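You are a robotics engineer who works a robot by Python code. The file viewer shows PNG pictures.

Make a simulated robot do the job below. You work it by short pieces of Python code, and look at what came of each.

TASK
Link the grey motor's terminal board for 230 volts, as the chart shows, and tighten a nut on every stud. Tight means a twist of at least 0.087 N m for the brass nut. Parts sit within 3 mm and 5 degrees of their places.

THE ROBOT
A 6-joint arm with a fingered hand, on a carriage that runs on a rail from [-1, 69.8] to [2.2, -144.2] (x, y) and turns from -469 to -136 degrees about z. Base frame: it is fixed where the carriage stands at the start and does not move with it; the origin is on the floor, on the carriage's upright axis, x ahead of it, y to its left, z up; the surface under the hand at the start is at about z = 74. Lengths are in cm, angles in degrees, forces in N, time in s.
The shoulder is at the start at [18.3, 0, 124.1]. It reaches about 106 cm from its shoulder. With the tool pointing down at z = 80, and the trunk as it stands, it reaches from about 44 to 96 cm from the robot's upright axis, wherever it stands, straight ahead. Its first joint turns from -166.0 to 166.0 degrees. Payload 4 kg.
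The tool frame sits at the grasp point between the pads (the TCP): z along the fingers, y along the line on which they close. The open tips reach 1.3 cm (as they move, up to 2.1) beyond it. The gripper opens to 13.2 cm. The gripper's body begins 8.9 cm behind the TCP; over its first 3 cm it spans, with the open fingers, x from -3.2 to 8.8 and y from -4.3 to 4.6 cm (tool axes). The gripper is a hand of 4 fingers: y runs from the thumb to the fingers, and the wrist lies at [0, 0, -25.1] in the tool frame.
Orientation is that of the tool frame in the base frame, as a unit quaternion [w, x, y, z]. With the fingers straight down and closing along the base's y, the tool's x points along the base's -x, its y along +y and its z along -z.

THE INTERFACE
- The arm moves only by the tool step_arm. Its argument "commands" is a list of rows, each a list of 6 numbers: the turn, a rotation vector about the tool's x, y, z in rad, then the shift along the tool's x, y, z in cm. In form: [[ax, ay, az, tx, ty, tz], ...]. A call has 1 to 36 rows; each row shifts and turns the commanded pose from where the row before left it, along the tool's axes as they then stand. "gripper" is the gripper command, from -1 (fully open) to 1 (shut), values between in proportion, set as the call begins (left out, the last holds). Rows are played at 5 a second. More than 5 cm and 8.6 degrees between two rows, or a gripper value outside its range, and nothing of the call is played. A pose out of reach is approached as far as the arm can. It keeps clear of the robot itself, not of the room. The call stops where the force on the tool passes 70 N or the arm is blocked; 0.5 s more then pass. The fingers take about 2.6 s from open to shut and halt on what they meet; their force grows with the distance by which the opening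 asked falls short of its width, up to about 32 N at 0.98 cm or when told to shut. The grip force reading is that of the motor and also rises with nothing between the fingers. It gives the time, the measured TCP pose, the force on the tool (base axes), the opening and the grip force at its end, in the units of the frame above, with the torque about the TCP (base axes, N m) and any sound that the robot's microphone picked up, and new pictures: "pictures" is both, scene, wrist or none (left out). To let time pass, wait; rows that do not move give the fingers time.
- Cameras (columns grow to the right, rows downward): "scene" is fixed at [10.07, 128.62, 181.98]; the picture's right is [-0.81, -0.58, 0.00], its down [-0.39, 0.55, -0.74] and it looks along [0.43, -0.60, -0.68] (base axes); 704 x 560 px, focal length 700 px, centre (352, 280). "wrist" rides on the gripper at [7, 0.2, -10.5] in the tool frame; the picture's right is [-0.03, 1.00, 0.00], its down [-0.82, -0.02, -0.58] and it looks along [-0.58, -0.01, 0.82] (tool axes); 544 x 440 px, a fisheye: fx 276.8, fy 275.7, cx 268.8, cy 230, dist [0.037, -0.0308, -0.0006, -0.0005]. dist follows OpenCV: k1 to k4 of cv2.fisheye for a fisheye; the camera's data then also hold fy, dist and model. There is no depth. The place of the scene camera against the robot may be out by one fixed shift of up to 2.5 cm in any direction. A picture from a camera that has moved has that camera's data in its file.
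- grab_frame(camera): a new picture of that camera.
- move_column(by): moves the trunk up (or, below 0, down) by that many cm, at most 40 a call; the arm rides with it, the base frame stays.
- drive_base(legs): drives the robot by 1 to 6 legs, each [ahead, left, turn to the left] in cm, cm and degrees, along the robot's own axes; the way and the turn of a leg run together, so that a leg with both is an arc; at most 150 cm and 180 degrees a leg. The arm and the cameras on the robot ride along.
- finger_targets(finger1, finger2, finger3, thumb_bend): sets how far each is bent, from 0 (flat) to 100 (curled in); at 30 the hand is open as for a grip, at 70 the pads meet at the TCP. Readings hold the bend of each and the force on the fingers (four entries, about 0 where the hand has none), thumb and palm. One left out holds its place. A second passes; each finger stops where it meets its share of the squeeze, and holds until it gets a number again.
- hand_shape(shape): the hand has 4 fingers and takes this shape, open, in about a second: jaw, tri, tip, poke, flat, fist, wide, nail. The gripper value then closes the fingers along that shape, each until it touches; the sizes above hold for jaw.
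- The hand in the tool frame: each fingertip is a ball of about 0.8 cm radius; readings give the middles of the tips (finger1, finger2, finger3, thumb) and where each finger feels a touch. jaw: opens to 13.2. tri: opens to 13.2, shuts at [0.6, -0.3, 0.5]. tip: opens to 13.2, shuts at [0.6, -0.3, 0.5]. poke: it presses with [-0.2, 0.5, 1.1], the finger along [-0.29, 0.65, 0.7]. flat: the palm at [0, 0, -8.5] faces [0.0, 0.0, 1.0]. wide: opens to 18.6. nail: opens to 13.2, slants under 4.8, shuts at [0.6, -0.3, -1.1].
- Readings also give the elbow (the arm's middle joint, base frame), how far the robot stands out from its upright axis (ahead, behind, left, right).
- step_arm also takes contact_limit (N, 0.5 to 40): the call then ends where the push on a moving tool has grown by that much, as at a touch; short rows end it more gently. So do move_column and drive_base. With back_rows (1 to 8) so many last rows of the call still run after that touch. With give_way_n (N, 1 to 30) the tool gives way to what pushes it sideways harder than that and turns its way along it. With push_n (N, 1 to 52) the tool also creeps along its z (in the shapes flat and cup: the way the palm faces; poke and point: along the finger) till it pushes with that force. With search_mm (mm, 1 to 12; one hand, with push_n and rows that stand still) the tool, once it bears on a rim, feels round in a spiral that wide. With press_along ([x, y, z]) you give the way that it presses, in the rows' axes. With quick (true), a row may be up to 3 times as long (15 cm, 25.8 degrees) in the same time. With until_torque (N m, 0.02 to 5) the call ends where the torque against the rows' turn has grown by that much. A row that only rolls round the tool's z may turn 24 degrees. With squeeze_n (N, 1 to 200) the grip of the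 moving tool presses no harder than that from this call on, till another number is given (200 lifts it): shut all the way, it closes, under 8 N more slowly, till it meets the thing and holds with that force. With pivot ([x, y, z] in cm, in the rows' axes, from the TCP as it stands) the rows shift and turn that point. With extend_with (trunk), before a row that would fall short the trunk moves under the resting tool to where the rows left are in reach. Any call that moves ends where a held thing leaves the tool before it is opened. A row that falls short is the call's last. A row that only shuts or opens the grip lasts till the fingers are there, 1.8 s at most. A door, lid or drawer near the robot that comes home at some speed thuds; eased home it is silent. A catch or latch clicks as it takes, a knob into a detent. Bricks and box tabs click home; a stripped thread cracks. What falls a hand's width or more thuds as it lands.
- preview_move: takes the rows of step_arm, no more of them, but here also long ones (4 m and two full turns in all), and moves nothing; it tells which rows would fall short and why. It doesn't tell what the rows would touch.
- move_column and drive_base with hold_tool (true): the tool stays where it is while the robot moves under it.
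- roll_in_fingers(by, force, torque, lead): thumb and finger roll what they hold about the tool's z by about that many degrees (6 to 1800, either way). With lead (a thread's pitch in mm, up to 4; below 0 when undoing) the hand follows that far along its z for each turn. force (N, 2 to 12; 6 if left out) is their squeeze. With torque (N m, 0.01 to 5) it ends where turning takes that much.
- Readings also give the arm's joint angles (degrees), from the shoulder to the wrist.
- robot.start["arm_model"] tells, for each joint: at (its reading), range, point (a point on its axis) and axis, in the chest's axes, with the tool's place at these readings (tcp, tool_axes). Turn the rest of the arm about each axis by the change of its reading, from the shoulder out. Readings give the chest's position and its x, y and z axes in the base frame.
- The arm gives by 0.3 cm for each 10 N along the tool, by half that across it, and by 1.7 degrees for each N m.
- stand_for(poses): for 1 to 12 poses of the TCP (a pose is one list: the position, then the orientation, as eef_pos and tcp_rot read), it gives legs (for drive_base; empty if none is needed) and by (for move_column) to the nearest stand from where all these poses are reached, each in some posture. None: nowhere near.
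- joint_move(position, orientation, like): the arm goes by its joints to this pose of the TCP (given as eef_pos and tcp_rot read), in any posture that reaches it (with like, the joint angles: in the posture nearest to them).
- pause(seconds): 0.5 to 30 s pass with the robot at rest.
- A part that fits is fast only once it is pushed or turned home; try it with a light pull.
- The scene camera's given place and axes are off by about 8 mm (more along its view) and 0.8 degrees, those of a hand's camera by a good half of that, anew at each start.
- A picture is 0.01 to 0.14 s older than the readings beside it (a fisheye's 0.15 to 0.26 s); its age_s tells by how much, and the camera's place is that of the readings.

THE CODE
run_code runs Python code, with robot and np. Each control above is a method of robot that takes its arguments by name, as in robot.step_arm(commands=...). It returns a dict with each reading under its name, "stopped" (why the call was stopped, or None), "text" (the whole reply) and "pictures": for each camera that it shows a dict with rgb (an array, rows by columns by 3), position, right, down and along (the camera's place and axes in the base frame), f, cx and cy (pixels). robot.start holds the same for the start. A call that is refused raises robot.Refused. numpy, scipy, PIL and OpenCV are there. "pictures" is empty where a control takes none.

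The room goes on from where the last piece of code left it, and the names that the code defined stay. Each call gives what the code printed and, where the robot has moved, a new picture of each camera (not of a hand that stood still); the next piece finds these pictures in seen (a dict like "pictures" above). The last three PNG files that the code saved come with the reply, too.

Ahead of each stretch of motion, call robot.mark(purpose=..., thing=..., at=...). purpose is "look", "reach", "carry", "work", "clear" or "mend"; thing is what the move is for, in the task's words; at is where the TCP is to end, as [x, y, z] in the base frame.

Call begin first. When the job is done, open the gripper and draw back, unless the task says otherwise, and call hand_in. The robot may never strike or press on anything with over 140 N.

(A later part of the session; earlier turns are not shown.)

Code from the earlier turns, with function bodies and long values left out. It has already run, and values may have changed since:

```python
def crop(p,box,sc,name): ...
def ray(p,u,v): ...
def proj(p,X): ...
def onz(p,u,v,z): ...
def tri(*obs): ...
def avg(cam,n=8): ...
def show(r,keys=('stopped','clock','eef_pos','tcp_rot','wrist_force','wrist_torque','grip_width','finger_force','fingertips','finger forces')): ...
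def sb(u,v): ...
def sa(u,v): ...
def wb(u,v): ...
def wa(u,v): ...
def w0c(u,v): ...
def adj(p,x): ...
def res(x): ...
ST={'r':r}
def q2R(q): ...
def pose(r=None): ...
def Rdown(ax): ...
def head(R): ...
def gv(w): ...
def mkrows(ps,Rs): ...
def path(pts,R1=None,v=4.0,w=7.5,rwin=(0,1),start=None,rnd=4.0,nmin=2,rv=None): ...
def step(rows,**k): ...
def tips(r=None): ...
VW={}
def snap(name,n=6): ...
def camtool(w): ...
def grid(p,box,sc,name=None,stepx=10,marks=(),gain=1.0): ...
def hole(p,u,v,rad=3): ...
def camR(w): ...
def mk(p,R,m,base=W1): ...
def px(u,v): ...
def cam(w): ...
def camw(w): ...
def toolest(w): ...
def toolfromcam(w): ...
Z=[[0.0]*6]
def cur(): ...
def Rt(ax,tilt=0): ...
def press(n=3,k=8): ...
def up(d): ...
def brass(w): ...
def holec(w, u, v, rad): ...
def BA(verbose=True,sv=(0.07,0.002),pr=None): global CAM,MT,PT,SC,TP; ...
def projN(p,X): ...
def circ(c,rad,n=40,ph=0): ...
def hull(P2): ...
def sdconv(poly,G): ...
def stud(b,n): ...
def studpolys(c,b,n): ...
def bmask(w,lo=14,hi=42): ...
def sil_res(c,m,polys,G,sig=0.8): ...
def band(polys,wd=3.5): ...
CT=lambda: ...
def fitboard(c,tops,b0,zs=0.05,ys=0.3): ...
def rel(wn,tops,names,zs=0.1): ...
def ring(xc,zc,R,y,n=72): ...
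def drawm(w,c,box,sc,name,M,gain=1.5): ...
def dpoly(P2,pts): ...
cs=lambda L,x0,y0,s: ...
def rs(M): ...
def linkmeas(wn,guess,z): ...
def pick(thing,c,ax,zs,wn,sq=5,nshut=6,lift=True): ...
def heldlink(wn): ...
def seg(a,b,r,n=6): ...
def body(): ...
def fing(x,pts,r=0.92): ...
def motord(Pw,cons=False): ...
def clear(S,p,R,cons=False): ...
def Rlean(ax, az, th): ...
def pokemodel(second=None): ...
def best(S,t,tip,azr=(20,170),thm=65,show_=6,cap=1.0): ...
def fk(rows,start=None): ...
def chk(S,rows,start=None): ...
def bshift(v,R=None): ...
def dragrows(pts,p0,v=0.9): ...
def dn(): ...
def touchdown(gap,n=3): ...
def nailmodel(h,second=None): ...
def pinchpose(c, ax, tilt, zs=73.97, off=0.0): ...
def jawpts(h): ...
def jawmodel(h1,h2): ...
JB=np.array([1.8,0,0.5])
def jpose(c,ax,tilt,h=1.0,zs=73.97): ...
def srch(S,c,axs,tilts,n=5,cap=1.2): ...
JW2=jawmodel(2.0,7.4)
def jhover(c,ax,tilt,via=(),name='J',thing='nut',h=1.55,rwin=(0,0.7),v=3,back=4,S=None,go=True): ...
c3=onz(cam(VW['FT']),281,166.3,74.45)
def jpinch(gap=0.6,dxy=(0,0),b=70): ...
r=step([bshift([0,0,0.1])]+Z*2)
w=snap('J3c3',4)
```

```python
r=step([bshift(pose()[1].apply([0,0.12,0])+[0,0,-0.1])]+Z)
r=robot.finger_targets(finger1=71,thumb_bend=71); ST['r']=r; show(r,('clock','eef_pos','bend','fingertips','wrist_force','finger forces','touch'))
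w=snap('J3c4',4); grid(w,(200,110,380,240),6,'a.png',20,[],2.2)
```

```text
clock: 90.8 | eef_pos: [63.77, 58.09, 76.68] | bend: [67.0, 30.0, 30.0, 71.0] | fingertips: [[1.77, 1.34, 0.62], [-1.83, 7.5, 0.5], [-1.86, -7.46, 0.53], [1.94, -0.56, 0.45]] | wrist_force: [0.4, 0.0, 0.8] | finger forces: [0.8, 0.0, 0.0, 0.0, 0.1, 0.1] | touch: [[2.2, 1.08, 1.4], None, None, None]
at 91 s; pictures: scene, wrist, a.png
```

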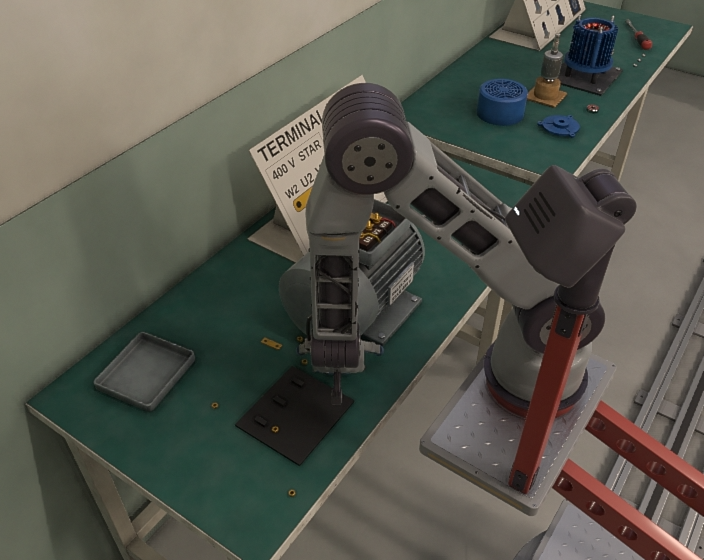

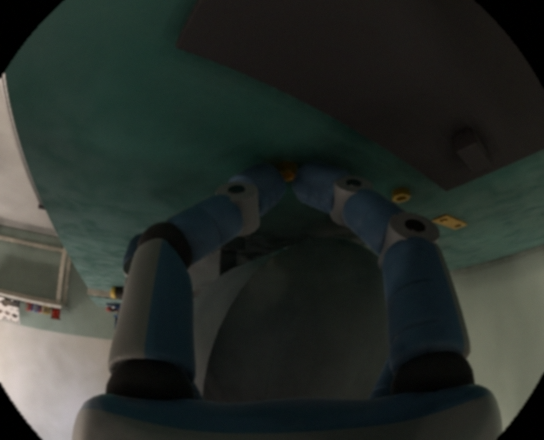

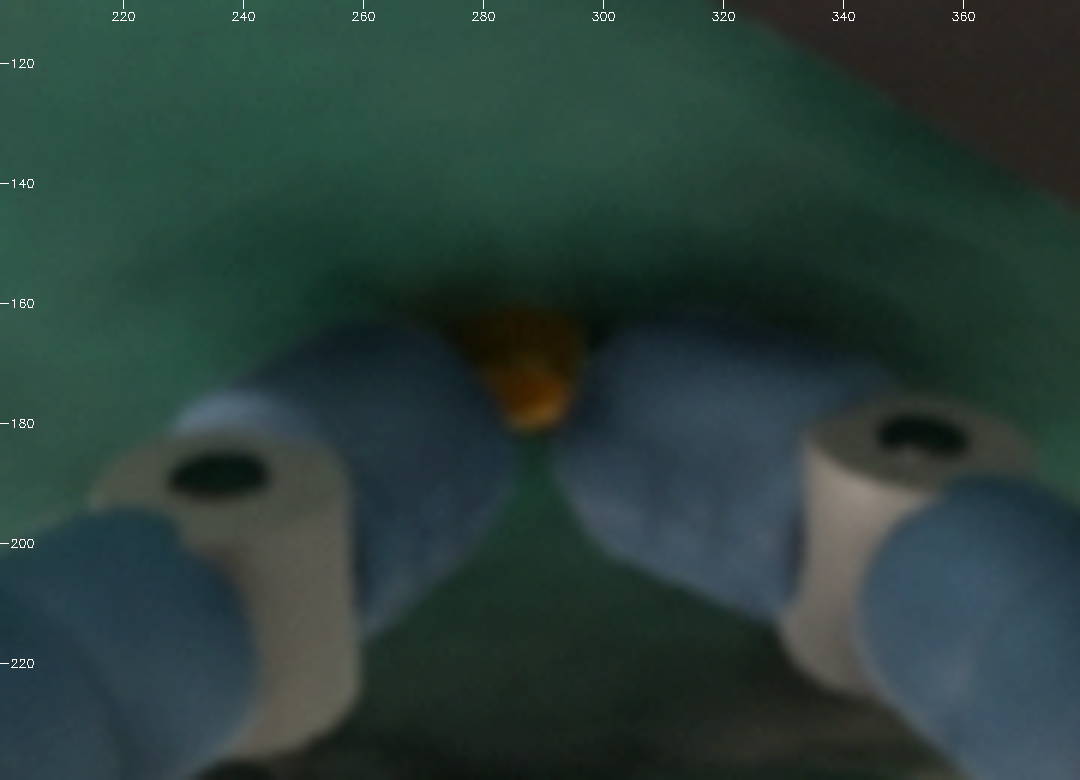

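```python
robot.mark(purpose='carry',thing='nut',at=(pose()[0]+[-7.6,-0.6,0]).tolist())
u=np.array([np.cos(np.radians(192)),np.sin(np.radians(192)),0])
r=step([bshift(u*s_) for s_ in(0.3,0.6,0.7,0.6,0.3)]+Z,contact_limit=8); show(r,('stopped','clock','eef_pos','bend','fingertips','wrist_force','finger forces','touch'))
w=snap('J3d',4); grid(w,(200,110,380,240),6,'a.png',20,[],2.2)
```

```text
stopped: None | clock: 92.6 | eef_pos: [61.25, 57.57, 76.64] | bend: [66.0, 30.0, 30.0, 71.0] | fingertips: [[1.77, 1.34, 0.62], [-1.83, 7.5, 0.5], [-1.86, -7.46, 0.53], [1.94, -0.56, 0.45]] | wrist_force: [1.3, 0.5, 2.7] | finger forces: [3.0, 0.1, 0.0, 0.0, 0.0, 0.0] | touch: [[2.26, 1.21, 1.51], None, None, None]
at 93 s; pictures: scene, wrist, a.png
```

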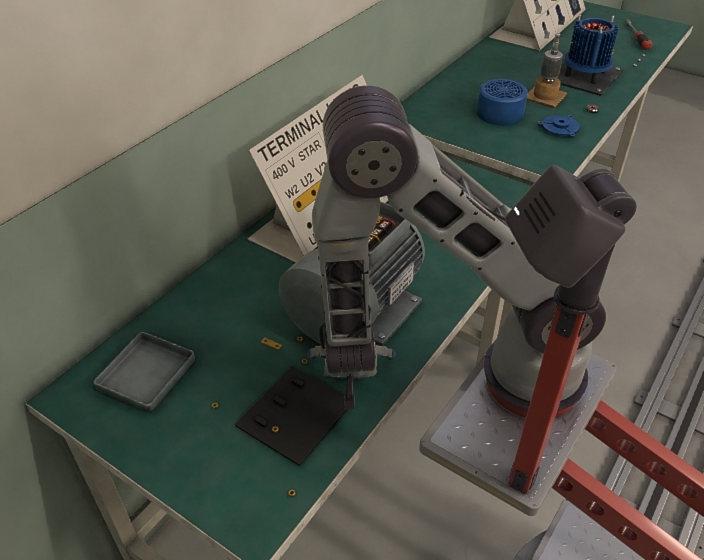

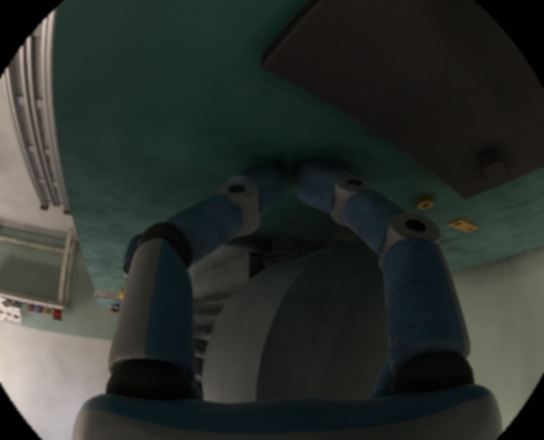

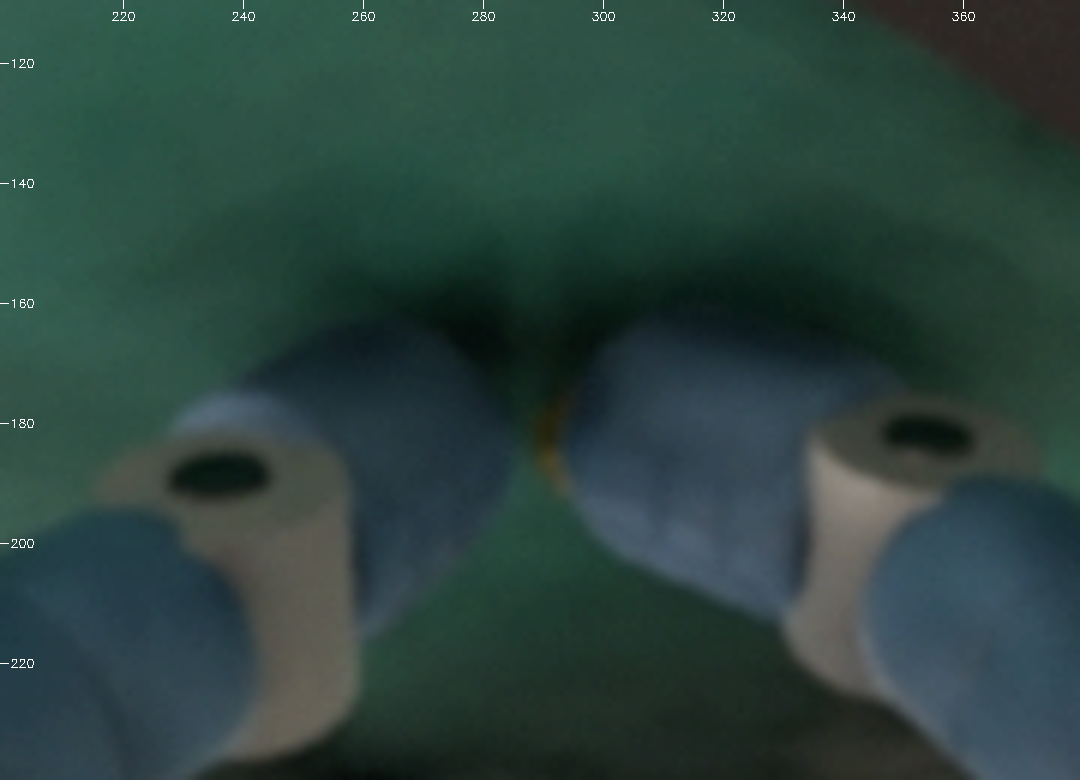

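```python
robot.mark(purpose='mend',thing='nut',at=(pose()[0]+[0,0,1.0]).tolist())
r=step([bshift([0,0,0.5]),bshift([-0.2,0.3,0.5])])
r=robot.finger_targets(finger1=70,thumb_bend=70); ST['r']=r; show(r,('clock','eef_pos','bend','fingertips','wrist_force','finger forces','touch'))
w=snap('J3e',4); grid(w,(200,110,380,240),6,'a.png',20,[],2.2)
```

```text
clock: 94.2 | eef_pos: [60.98, 57.83, 77.47] | bend: [70.0, 30.0, 30.0, 70.0] | fingertips: [[1.77, 0.86, 0.51], [-1.83, 7.5, 0.5], [-1.86, -7.46, 0.53], [1.95, -0.74, 0.52]] | wrist_force: [0.8, -0.2, -0.5] | finger forces: [0.0, 0.1, 0.1, 0.0, 0.0, 0.0] | touch: None
at 94 s; pictures: scene, wrist, a.png
```

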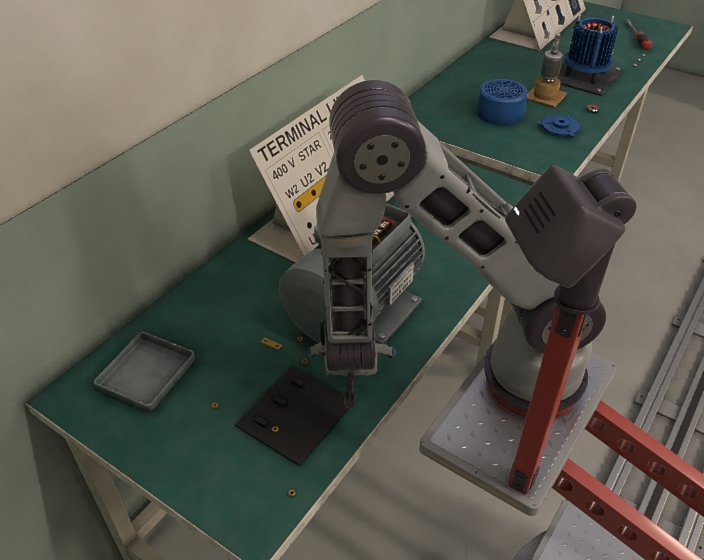

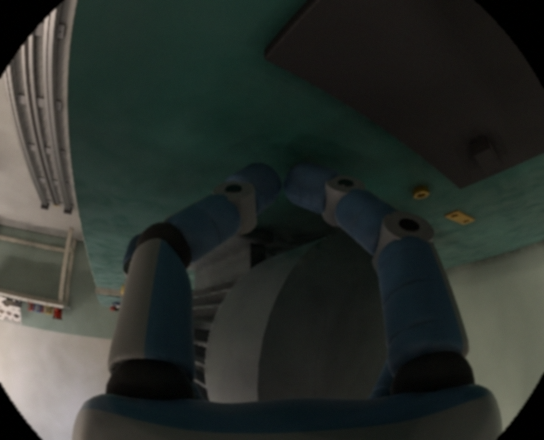

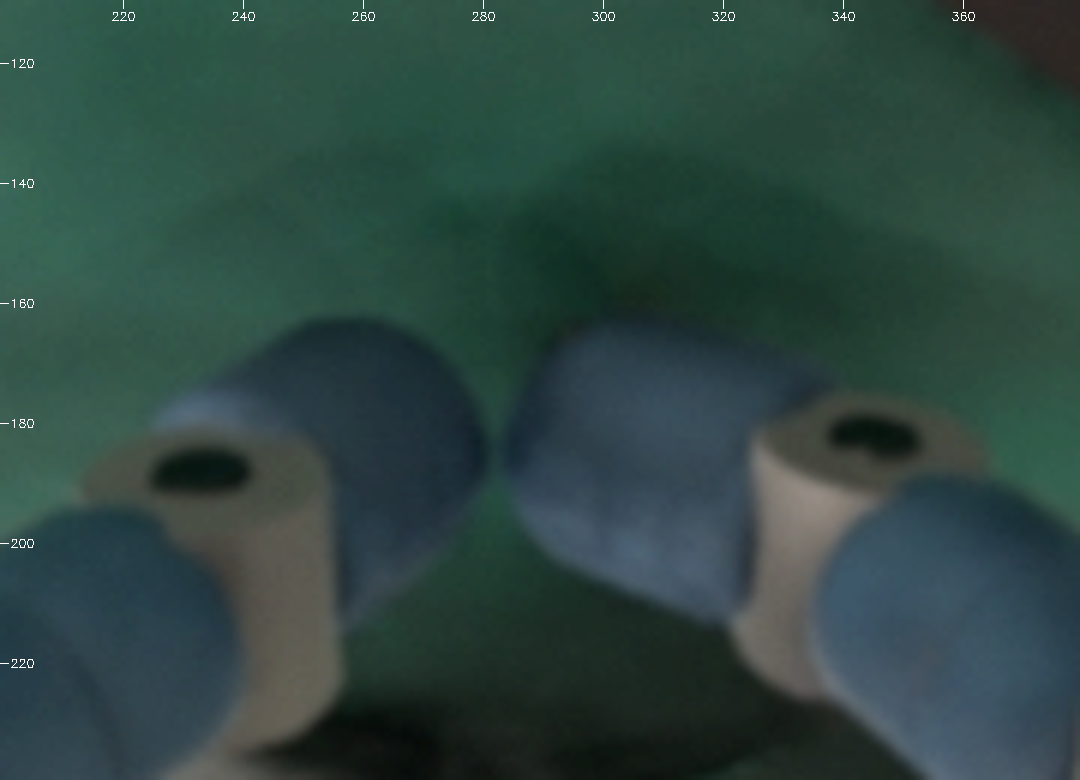

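```python
c3=onz(cam(VW['J3d']),300,186.5,74.45); print(c3,proj(cam(VW['J3e']),c3),proj(cam(VW['J3e']),c3-[0,0,.5]))
JW1=jawmodel(0.8,7.4)
w=jhover(c3,125,35,name='J3f',back=0,h=2.1,S=JW1,v=1)
```

```text
[62.221 57.952 74.45 ] [299.86  175.304] [299.29 167.41]
clear motor 1.00 table 1.21 cons 0.70 [2 0 2] 3
every row is in reach
stopped: None | clock: 95.3 | eef_pos: [62.99, 56.98, 77.48] | wrist_force: [0.0, -0.3, 0.2] | joint angles: [-39.1, 36.9, 0.0, 142.8, -85.5, 35.2, 89.5] | fingertips: [[1.77, 0.86, 0.51], [-1.83, 7.5, 0.5], [-1.86, -7.46, 0.53], [1.95, -0.74, 0.52]]
[62.903 56.979 77.512]
at 95 s; pictures: scene, wrist, a.png
```

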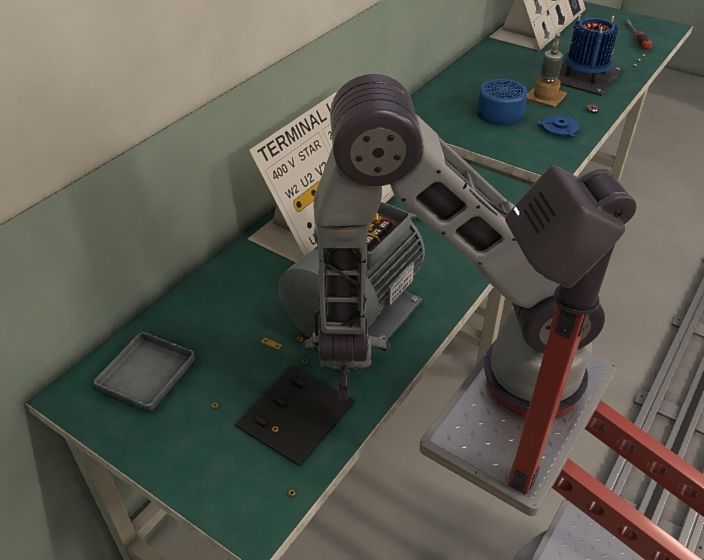

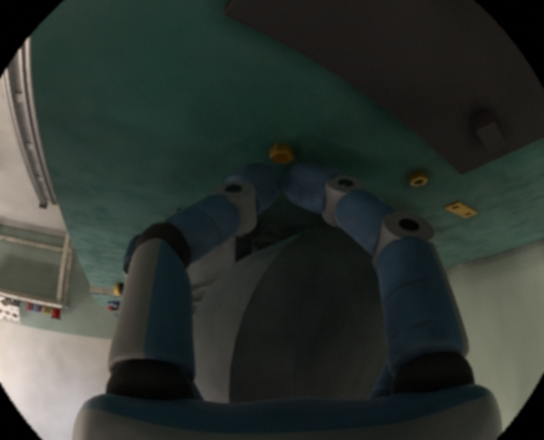

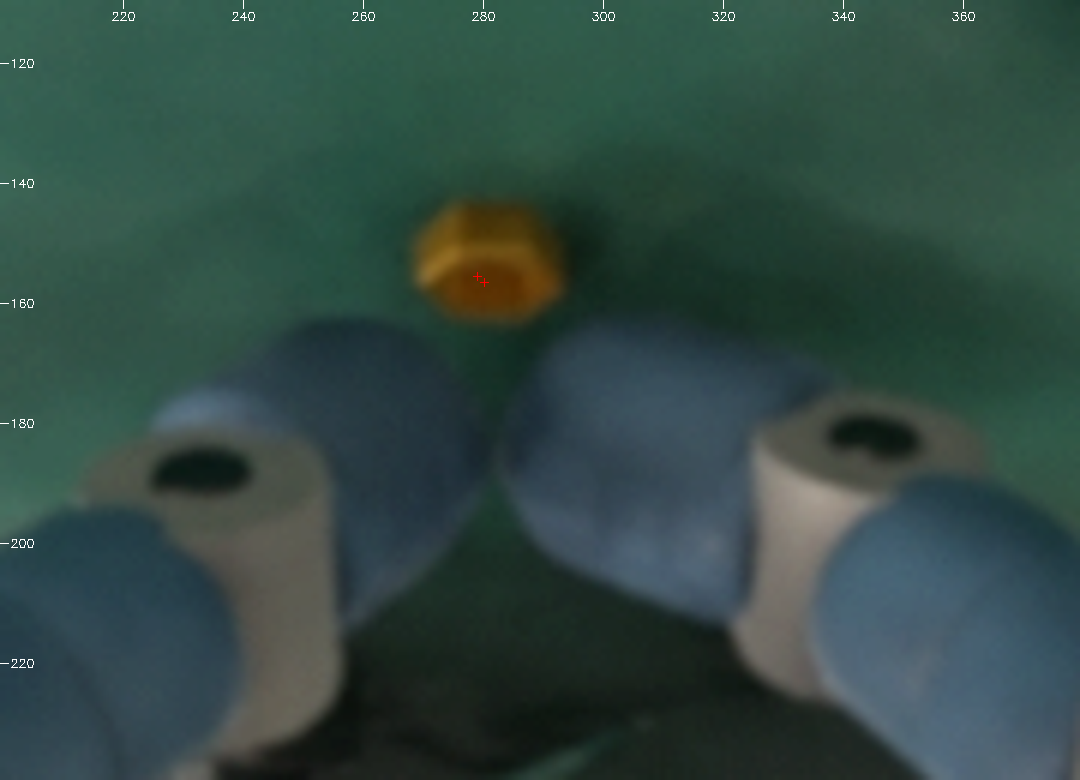

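```python
r=step([bshift([0,0,-0.3])]*2+[bshift([0,0,-0.1])]*6,contact_limit=3.5); show(r,('stopped','eef_pos','wrist_force','fingertips','finger forces','touch')); print(tips()[[0,3]])
w=snap('J3g',4); grid(w,(200,110,380,240),6,'a.png',20,[],2.2)
```

```text
stopped: stopped in row 8: the force on the tool changed by as much as was asked; the commanded pose now lies on the row's line, as far along as the tool got | eef_pos: [62.81, 57.17, 76.59] | wrist_force: [0.9, 1.1, 3.8] | fingertips: [[1.85, 0.78, 0.52], [-1.83, 7.5, 0.5], [-1.86, -7.46, 0.53], [1.95, -0.74, 0.52]] | finger forces: [3.3, 0.1, 0.0, 0.0, 0.6, 0.0] | touch: [[2.2, 0.49, 1.12], None, None, [2.16, -0.5, 1.02]]
[[62.754 58.617 75.105]
 [61.461 57.813 75.045]]
at 97 s; pictures: scene, wrist, a.png
```

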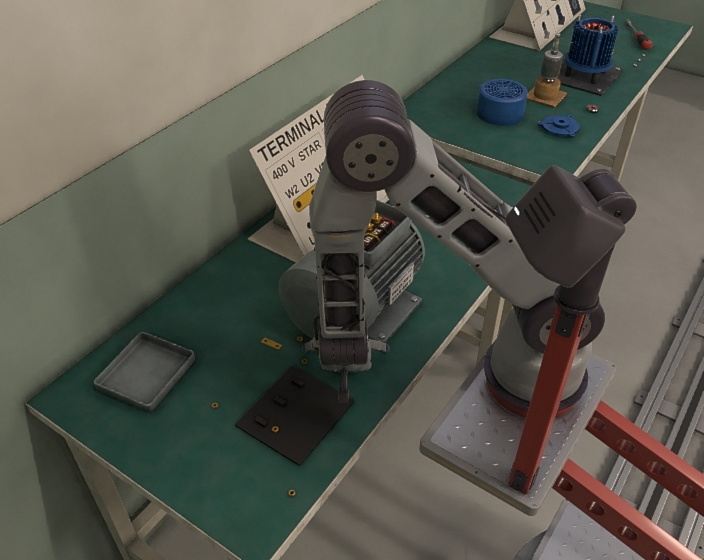

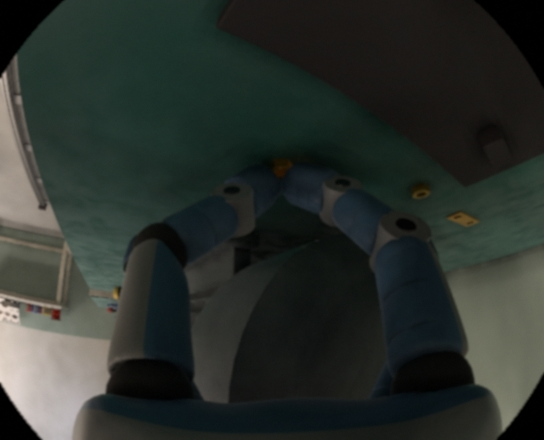

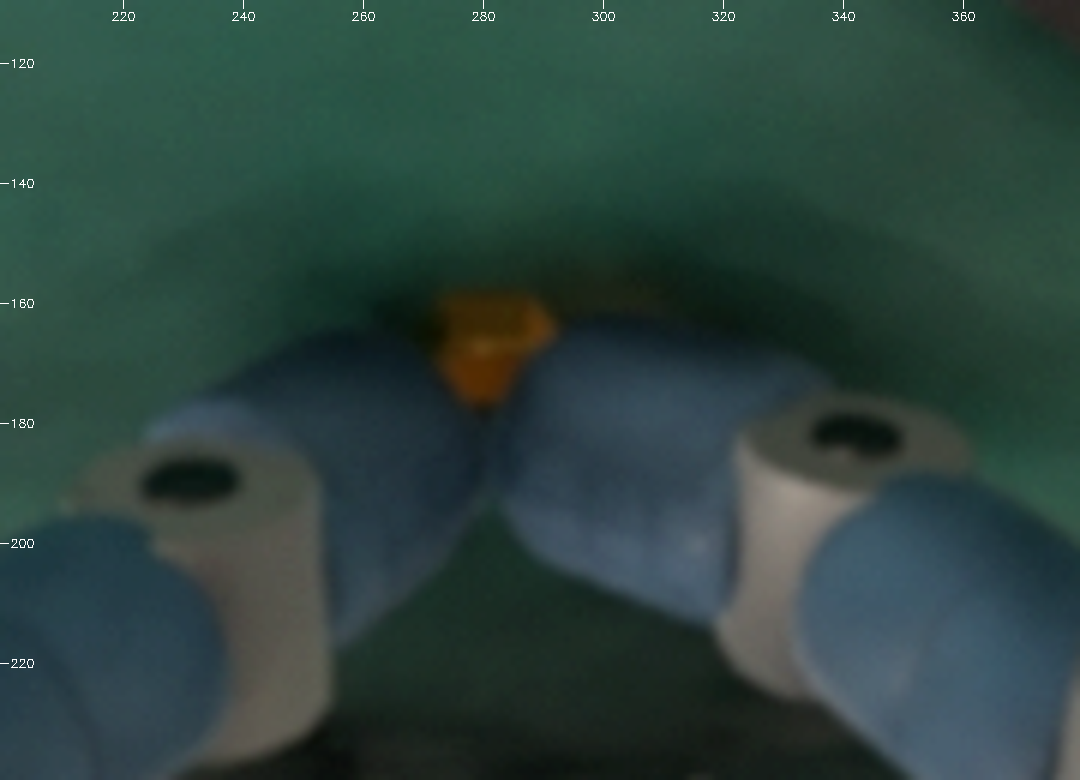

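```python
robot.mark(purpose='carry',thing='nut',at=(pose()[0]+[-7,1.0,0]).tolist())
u=np.array([np.cos(np.radians(165)),np.sin(np.radians(165)),0])
r=step([bshift(u*s_) for s_ in(0.2,0.4,0.5,0.5,0.4)]+Z,push_n=3,press_along=dn()); show(r,('stopped','clock','eef_pos','fingertips','wrist_force','finger forces','touch'))
w=snap('J3h',4); grid(w,(200,110,380,240),6,'a.png',20,[],2.2)
```

```text
stopped: stopped in row 3: the held thing left the tool; the commanded pose is now the measured one | clock: 98.6 | eef_pos: [62.61, 57.04, 76.71] | fingertips: [[1.78, 0.81, 0.56], [-1.83, 7.5, 0.5], [-1.86, -7.46, 0.53], [1.84, -0.75, 0.45]] | wrist_force: [1.0, 0.0, 1.0] | finger forces: [0.7, 0.1, 0.1, 0.1, 0.3, 0.0] | touch: [[2.02, 0.4, 1.09], None, None, [1.99, -0.55, 1.09]]
at 99 s; pictures: scene, wrist, a.png
```

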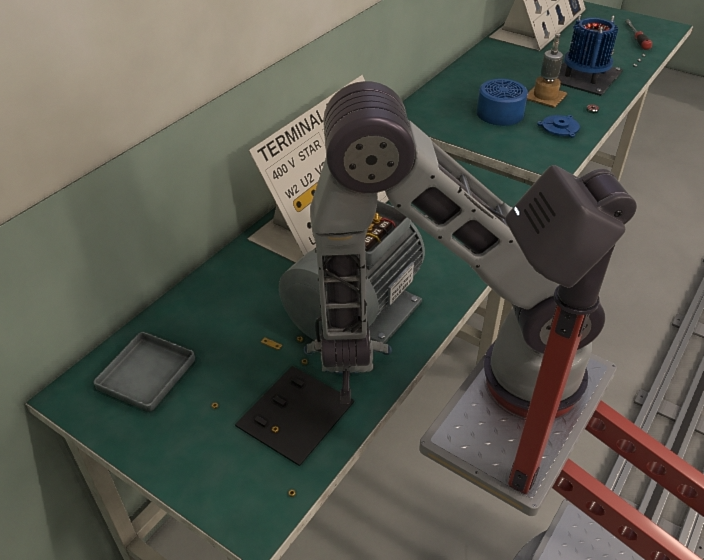

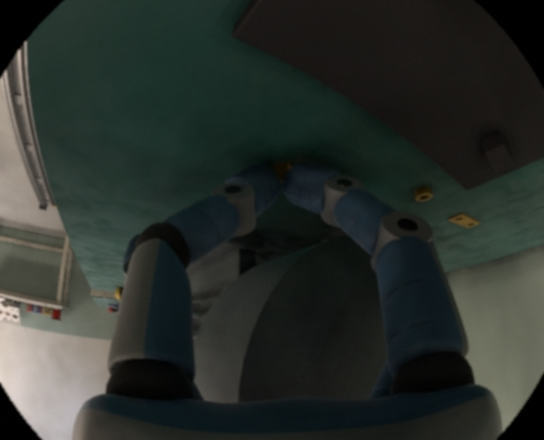

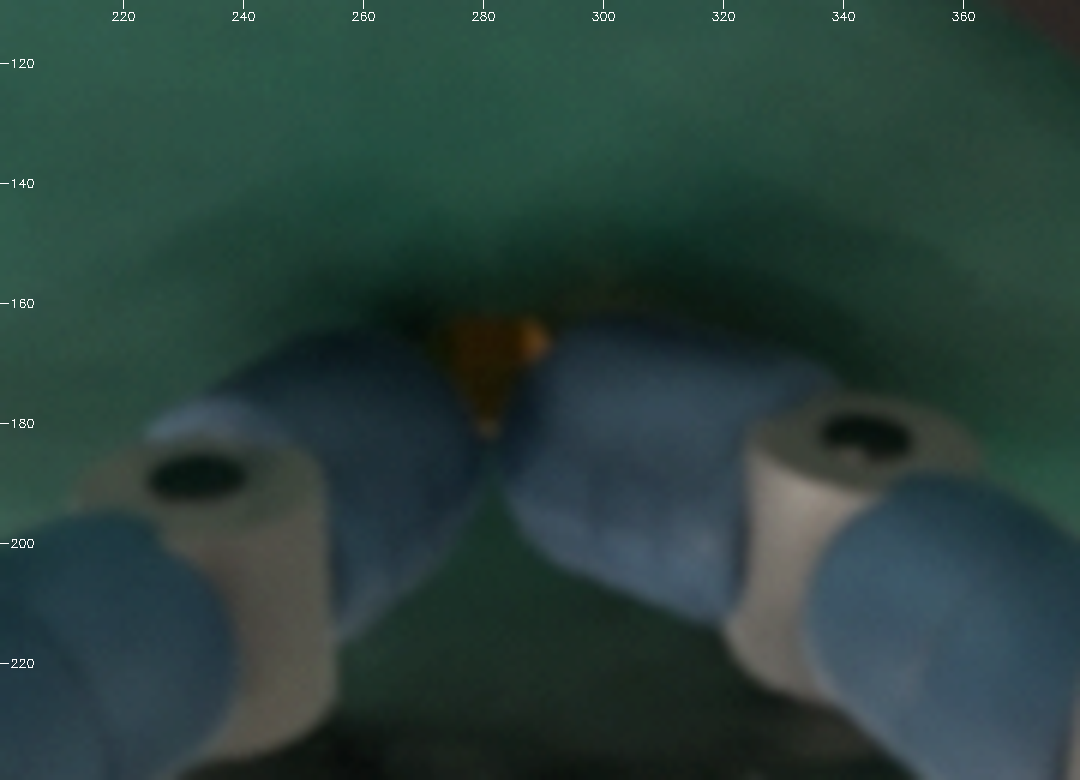

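```python
r=robot.finger_targets(finger1=74,thumb_bend=74); ST['r']=r; show(r,('stopped','clock','eef_pos','bend','fingertips','wrist_force','finger forces','touch'))
w=snap('J3i',4); grid(w,(200,110,380,240),6,'a.png',20,[],2.2)
```

```text
stopped: None | clock: 99.6 | eef_pos: [62.62, 57.04, 76.71] | bend: [70.0, 30.0, 30.0, 71.0] | fingertips: [[1.78, 0.81, 0.56], [-1.83, 7.5, 0.5], [-1.86, -7.46, 0.53], [1.81, -0.41, 0.25]] | wrist_force: [-1.0, 0.0, 0.6] | finger forces: [0.0, 0.0, 0.1, 0.1, 0.1, 0.0] | touch: None
at 100 s; pictures: scene, wrist, a.png
```

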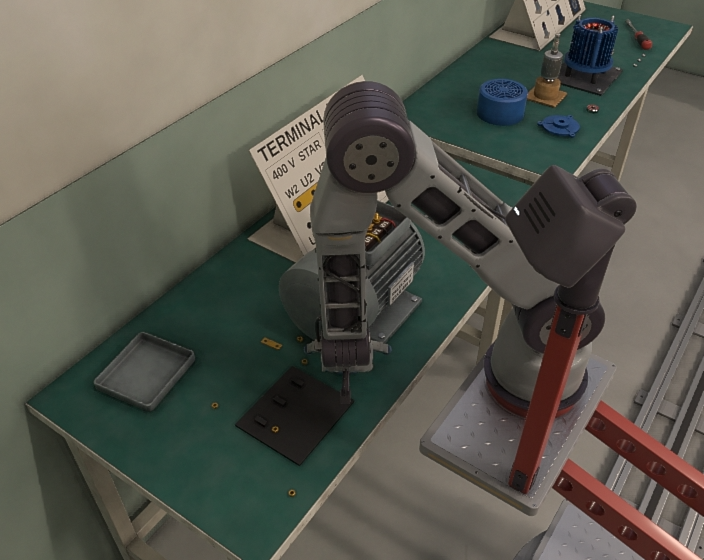

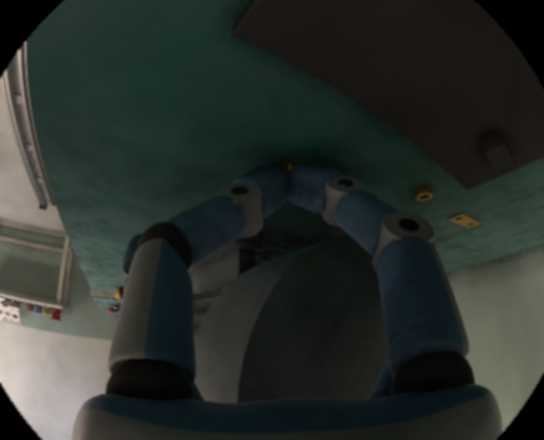

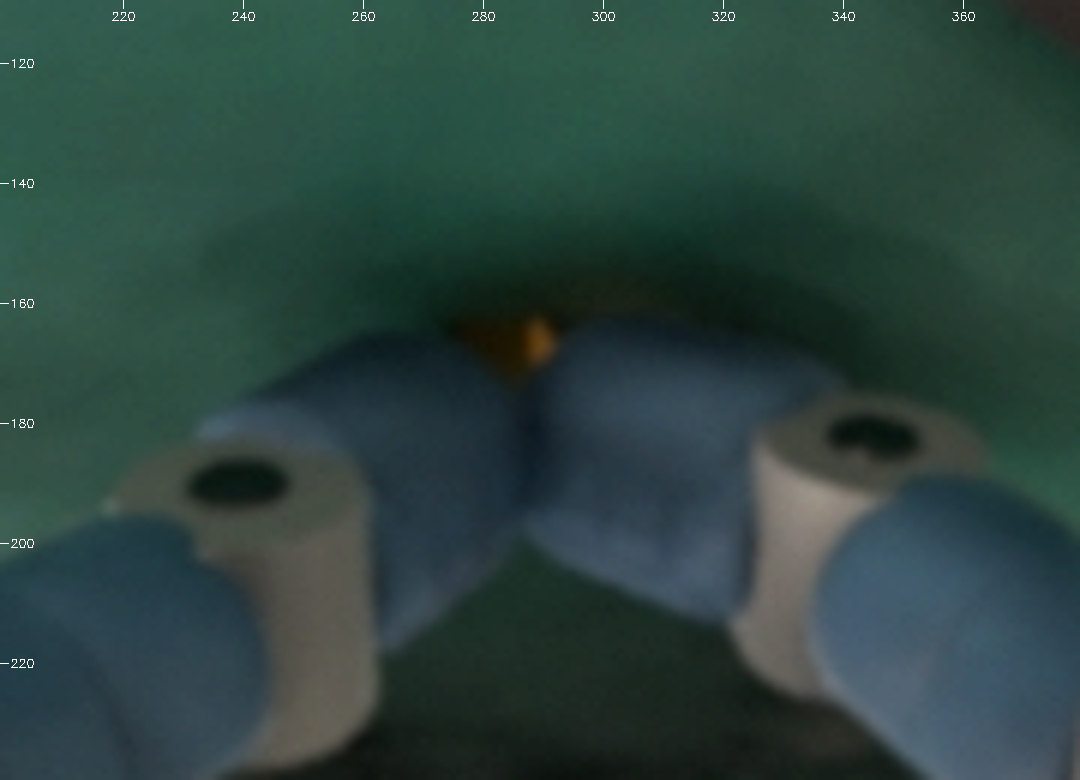

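```python
def nailmodel(h,second=None):
    S=body()
    for x in(1.8,-1.8):
        for sg in(1,-1):
            pts=[(h,-1.1),(h+1.9,-2.0),(h*0.5+4.4,-4.7),(2.6,-8.7)]
            if x<0 and second: pts=second
            S+=fing(x,[(sg*a,b) for a,b in pts],0.85)
    return np.array(S)
WIDE=[(7.4,0.5),(6.9,-1.6),(5.85,-4.85),(2.6,-8.7)]
def npose(c,ax,tilt,fw=0.0,hh=0.0,zs=73.97):
    R=Rt(ax,tilt); t=np.radians(tilt); hgt=0.52*np.sin(t)+0.84*np.cos(t); a=np.radians(ax)
    return np.r_[c[0]+fw*np.cos(a),c[1]+fw*np.sin(a),zs+hgt+hh]-R.apply([1.8,0,-1.1]),R
def srch(S,c,axs,tilts,fw=0,n=4,cap=1.0):
    out=[]
    for ax in axs:
        for t in tilts:
            p,R=npose(c,ax,t,fw); m_=S[(S[:,2]<-1.6)|(S[:,0]<0)]
            a=clear(S,p,R)[0]; b_=clear(m_,p,R)[1]; cc=clear(S,p,R,True)[0]; out.append((min(a,b_+0.3,cap)-abs(t)*0.002,ax,t,a,b_,cc))
    out.sort(reverse=True); [print('  ',np.round(x,2)) for x in out[:n]]
NM=nailmodel(1.5); NW=nailmodel(1.5,WIDE)
for nm,c,axs in(('n3',[62.1,57.95],range(90,200,5)),('n2',[70.3,61.0],range(60,125,5)),('n1',[74.9,56.8],range(20,100,5))):
    print(nm,'closed'); srch(NM,c,axs,range(0,60,5)); print(nm,'wide'); srch(NW,c,axs,range(0,60,5))
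print('n1 second pair jaw')
S=jawmodel(7.4,1.6); out=[]
for ax in range(180,300,5):
    for t in range(50,85,5):
        R=Rt(ax,-t); p=np.array([74.9,56.8,74.8])-R.apply([-1.8,0,0.5]); m_=S[(S[:,2]<-0.5)|(S[:,0]>0)]
        a=clear(S,p,R)[0]; b_=clear(m_,p,R)[1]; out.append((min(a,b_+.6),ax,t,a,b_,clear(S,p,R,True)[0]))
out.sort(reverse=True); [print('  ',np.round(x,2)) for x in out[:6]];
```

```text
n3 closed
   [ -0.07 145.    35.     0.     0.71  -1.  ]
   [ -0.08 140.    55.     0.03   0.22  -0.9 ]
   [ -0.09 140.    50.     0.01   0.54  -1.06]
   [ -0.13 135.    55.    -0.02   0.22  -1.12]
n3 wide
   [  0.93 125.    35.     1.02   0.71  -0.19]
   [  0.88 150.    40.     0.97   0.66   0.28]
   [  0.88 145.    40.     1.16   0.66   0.31]
   [  0.88 140.    40.     1.34   0.66   0.36]
n2 closed
   [-0.11 90.   50.   -0.01  0.54 -0.09]
   [-0.11 90.   20.   -0.07  0.77 -1.15]
   [-0.16 80.   55.   -0.05  0.22 -0.06]
   [-0.18 90.   15.   -0.15  0.77 -1.15]
n2 wide
   [ 0.93 90.   35.    1.21  0.71 -0.  ]
   [ 0.88 90.   40.    1.23  0.66  0.06]
   [ 0.82 90.   45.    1.21  0.61  0.12]
   [ 0.81 90.   30.    0.99  0.57 -0.18]
n1 closed
   [-1.97 40.   45.   -1.88  0.61 -2.46]
   [-2.03 45.   55.   -1.92  0.22 -2.38]
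   [-2.04 40.   40.   -1.96  0.66 -2.35]
   [-2.07 40.   50.   -1.97  0.54 -2.32]
n1 wide
   [-0.   55.   55.    0.11  0.22 -0.42]
   [-0.05 50.   55.    0.06  0.22 -0.4 ]
   [-0.27 45.   55.   -0.16  0.22 -0.4 ]
   [-0.3  60.   55.   -0.19  0.22 -1.13]
n1 second pair jaw
   [  1.1  230.    60.     1.1    0.54   0.35]
   [  1.05 230.    65.     1.1    0.45   0.38]
   [  1.01 235.    65.     1.01   0.45   0.31]
   [  0.96 230.    70.     1.1    0.36   0.42]
   [  0.96 235.    70.     1.01   0.36   0.34]
   [  0.96 225.    70.     0.97   0.36   0.5 ]
at 100 s; pictures: none, as the robot has not moved
```

```python
tgt=np.array([60.5,62.0,80.0])
robot.mark(purpose='mend',thing='nut',at=tgt.tolist())
rows=path([cur()[0]+[-0.2,0.4,1.6],tgt],Rt(135,38),v=2.5,start=cur(),rnd=1); chk(JW1,rows)
print(clear(jawmodel(7.4,7.4),tgt,Rt(135,38)),robot.preview_move(commands=rows)['text'])
r=step(rows,squeeze_n=200)
w=snap('J3j',4)
r=robot.hand_shape(shape='nail'); ST['r']=r; show(r,('clock','bend','fingertips'))
r=step(Z*3,gripper=gv(1.7)); show(r,('clock','bend','fingertips','grip_width'))
w=snap('J3k',4); grid(w,(200,110,380,240),6,'a.png',20,[],2.2)
```

```text
clear motor 1.68 table 1.60 cons 1.38 [0 0 0] 4
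(np.float64(3.9333608304423864), np.float64(3.0178039676104618)) every row is in reach
fingertips at the last pose, as now bent (base frame): [[60.2, 63.4, 78.4], [66.9, 66.1, 80.7], [56.5, 55.6, 80.6], [59.3, 62.7, 78.6]]
clock: 101.7 | bend: [31.0, 30.0, 30.0, 31.0] | fingertips: [[1.74, 7.23, 0.57], [-1.83, 7.5, 0.5], [-1.86, -7.46, 0.53], [1.81, -7.39, 0.58]]
clock: 104.7 | bend: [71.0, 71.0, 71.0, 55.0] | fingertips: [[1.87, 1.51, -1.16], [-1.81, 1.57, -1.04], [-1.8, -1.57, -1.1], [1.82, -1.71, -1.04]] | grip_width: 1.64
at 105 s; pictures: scene, wrist, a.png
```

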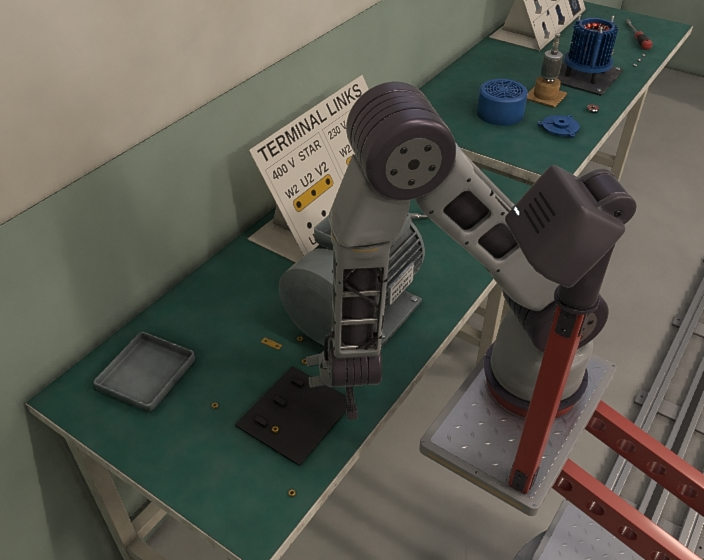

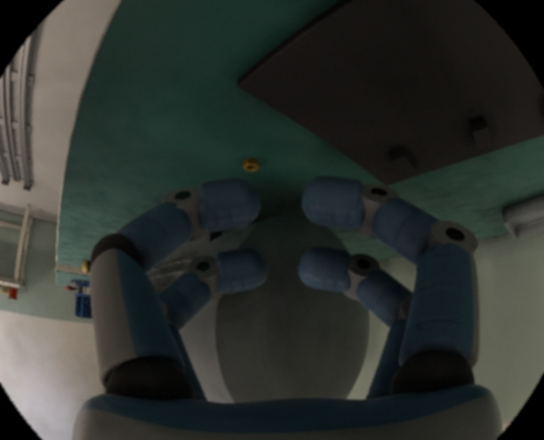

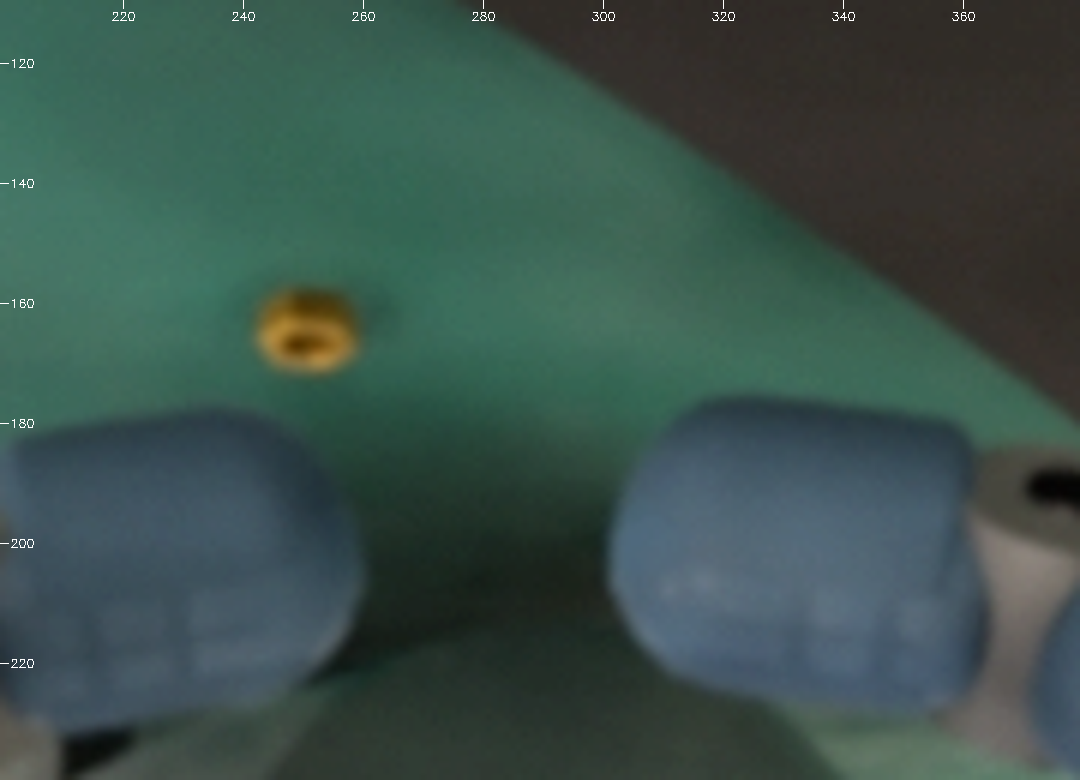

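```python
c3=onz(cam(VW['J3k']),250.8,166.6,74.45); print(c3)
NW=nailmodel(1.6,WIDE); NM=nailmodel(1.6)
NBall=np.array([1.8,0,-1.1])
def nhover(c,ax,tilt,name,via=(),hh=0.7,back=2.5,v=2,rwin=(0,.7),S=None,thing='nut',go=True,fw=0,grip=None,zc=74.45,zs=73.97):
    p,R=npose(c,ax,tilt,fw,hh,zs)
    rows=path(list(via)+([p+R.apply([0,0,-back])] if back else [])+[p],R,v=v,start=cur(),rnd=3,rwin=rwin); chk(NW if S is None else S,rows)
    pv=robot.preview_move(commands=rows)['text']; print(pv.split('\n')[0])
    if not go or 'every row' not in pv: print(pv); return None
    robot.mark(purpose='reach',thing=thing,at=p.tolist())
    r=step(rows+Z*2,**({} if grip is None else dict(gripper=grip))); show(r,('stopped','clock','eef_pos','wrist_force','joint angles','fingertips')); print(p)
    w=snap(name,4); c_=cam(w); T=toolfromcam(w)
    grid(w,(200,120,380,250),6,'a.png',20,[proj(c_,np.r_[c[0],c[1],zc]),proj(c_,np.r_[(T[0]+T[1].apply(NBall))[:2],zc])],2.2)
    return w
r=robot.finger_targets(finger2=30,finger3=30); ST['r']=r; show(r,('clock','shape','bend','fingertips'))
```

```text
[62.051 57.903 74.45 ]
clock: 106.0 | shape: fingers | bend: [70.0, 50.0, 50.0, 57.0] | fingertips: [[1.87, 1.66, -1.16], [-1.77, 4.13, 0.33], [-1.76, -4.18, 0.19], [1.82, -1.71, -1.04]]
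at 106 s; pictures: scene, wrist
```

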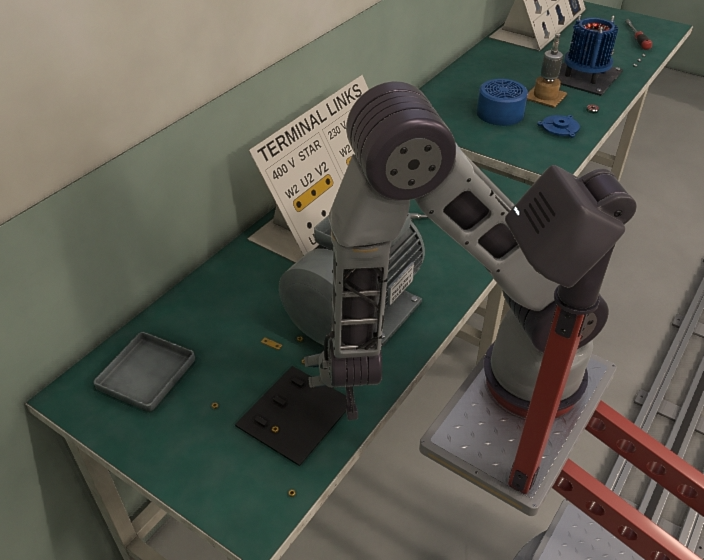

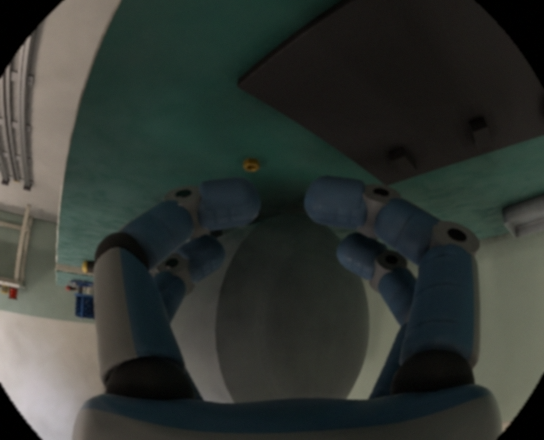

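```python
w=nhover(c3,138,38,'N3a',v=1.3,hh=0.6)
```

```text
clear motor 1.09 table 0.75 cons 0.08 [7 7 7] 8
would fall short: row 5 (row 5: joint 3 at its end (1 is at the shoulder); short by 1.3 cm and 1.0 degrees; another posture of the arm reaches the last pose; with extend_with the robot looks for a place from which the rows are in reach)
would fall short: row 5 (row 5: joint 3 at its end (1 is at the shoulder); short by 1.3 cm and 1.0 degrees; another posture of the arm reaches the last pose; with extend_with the robot looks for a place from which the rows are in reach)
fingertips at the last pose, as now bent (base frame): [[63.2, 59.1, 75.5], [67.6, 58.5, 76.7], [62.0, 52.2, 76.6], [61.0, 56.5, 75.4]]
at 106 s; pictures: scene, wrist
```

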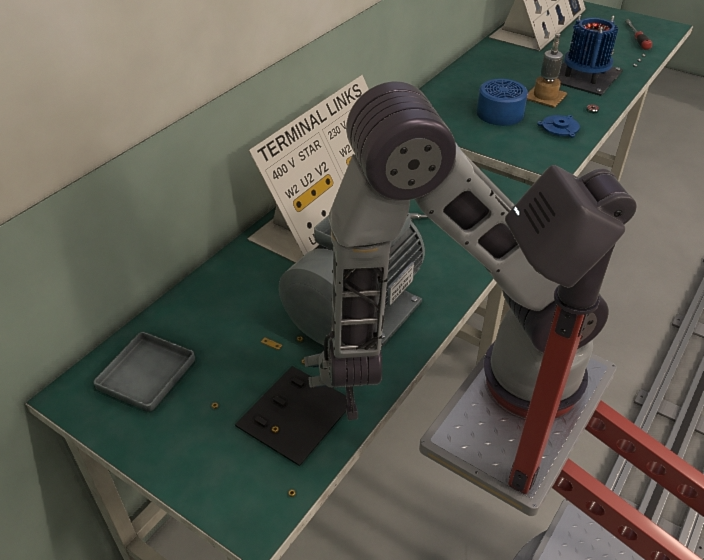

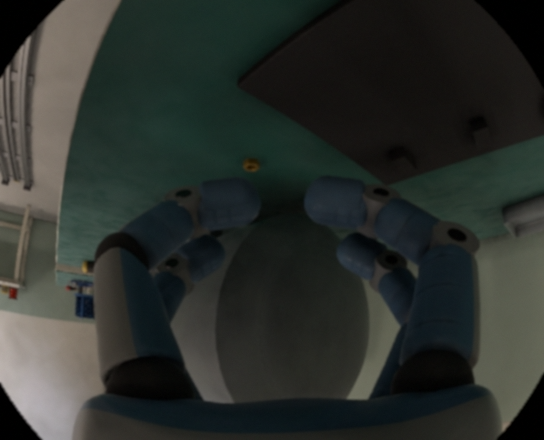

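```python
w=nhover(c3,124,35,'N3a',v=1.3,hh=0.6)
```

```text
clear motor 0.61 table 0.76 cons -0.18 [7 7 7] 8
every row is in reach
stopped: None | clock: 108.1 | eef_pos: [63.23, 56.06, 75.65] | wrist_force: [0.0, -0.7, -0.7] | joint angles: [-37.5, 40.2, 0.0, 142.5, -91.0, 35.3, 95.3] | fingertips: [[1.87, 1.66, -1.16], [-1.85, 7.41, 0.46], [-1.8, -7.41, 0.56], [1.82, -1.71, -1.04]]
[63.228 56.157 75.688]
at 108 s; pictures: scene, wrist, a.png
```

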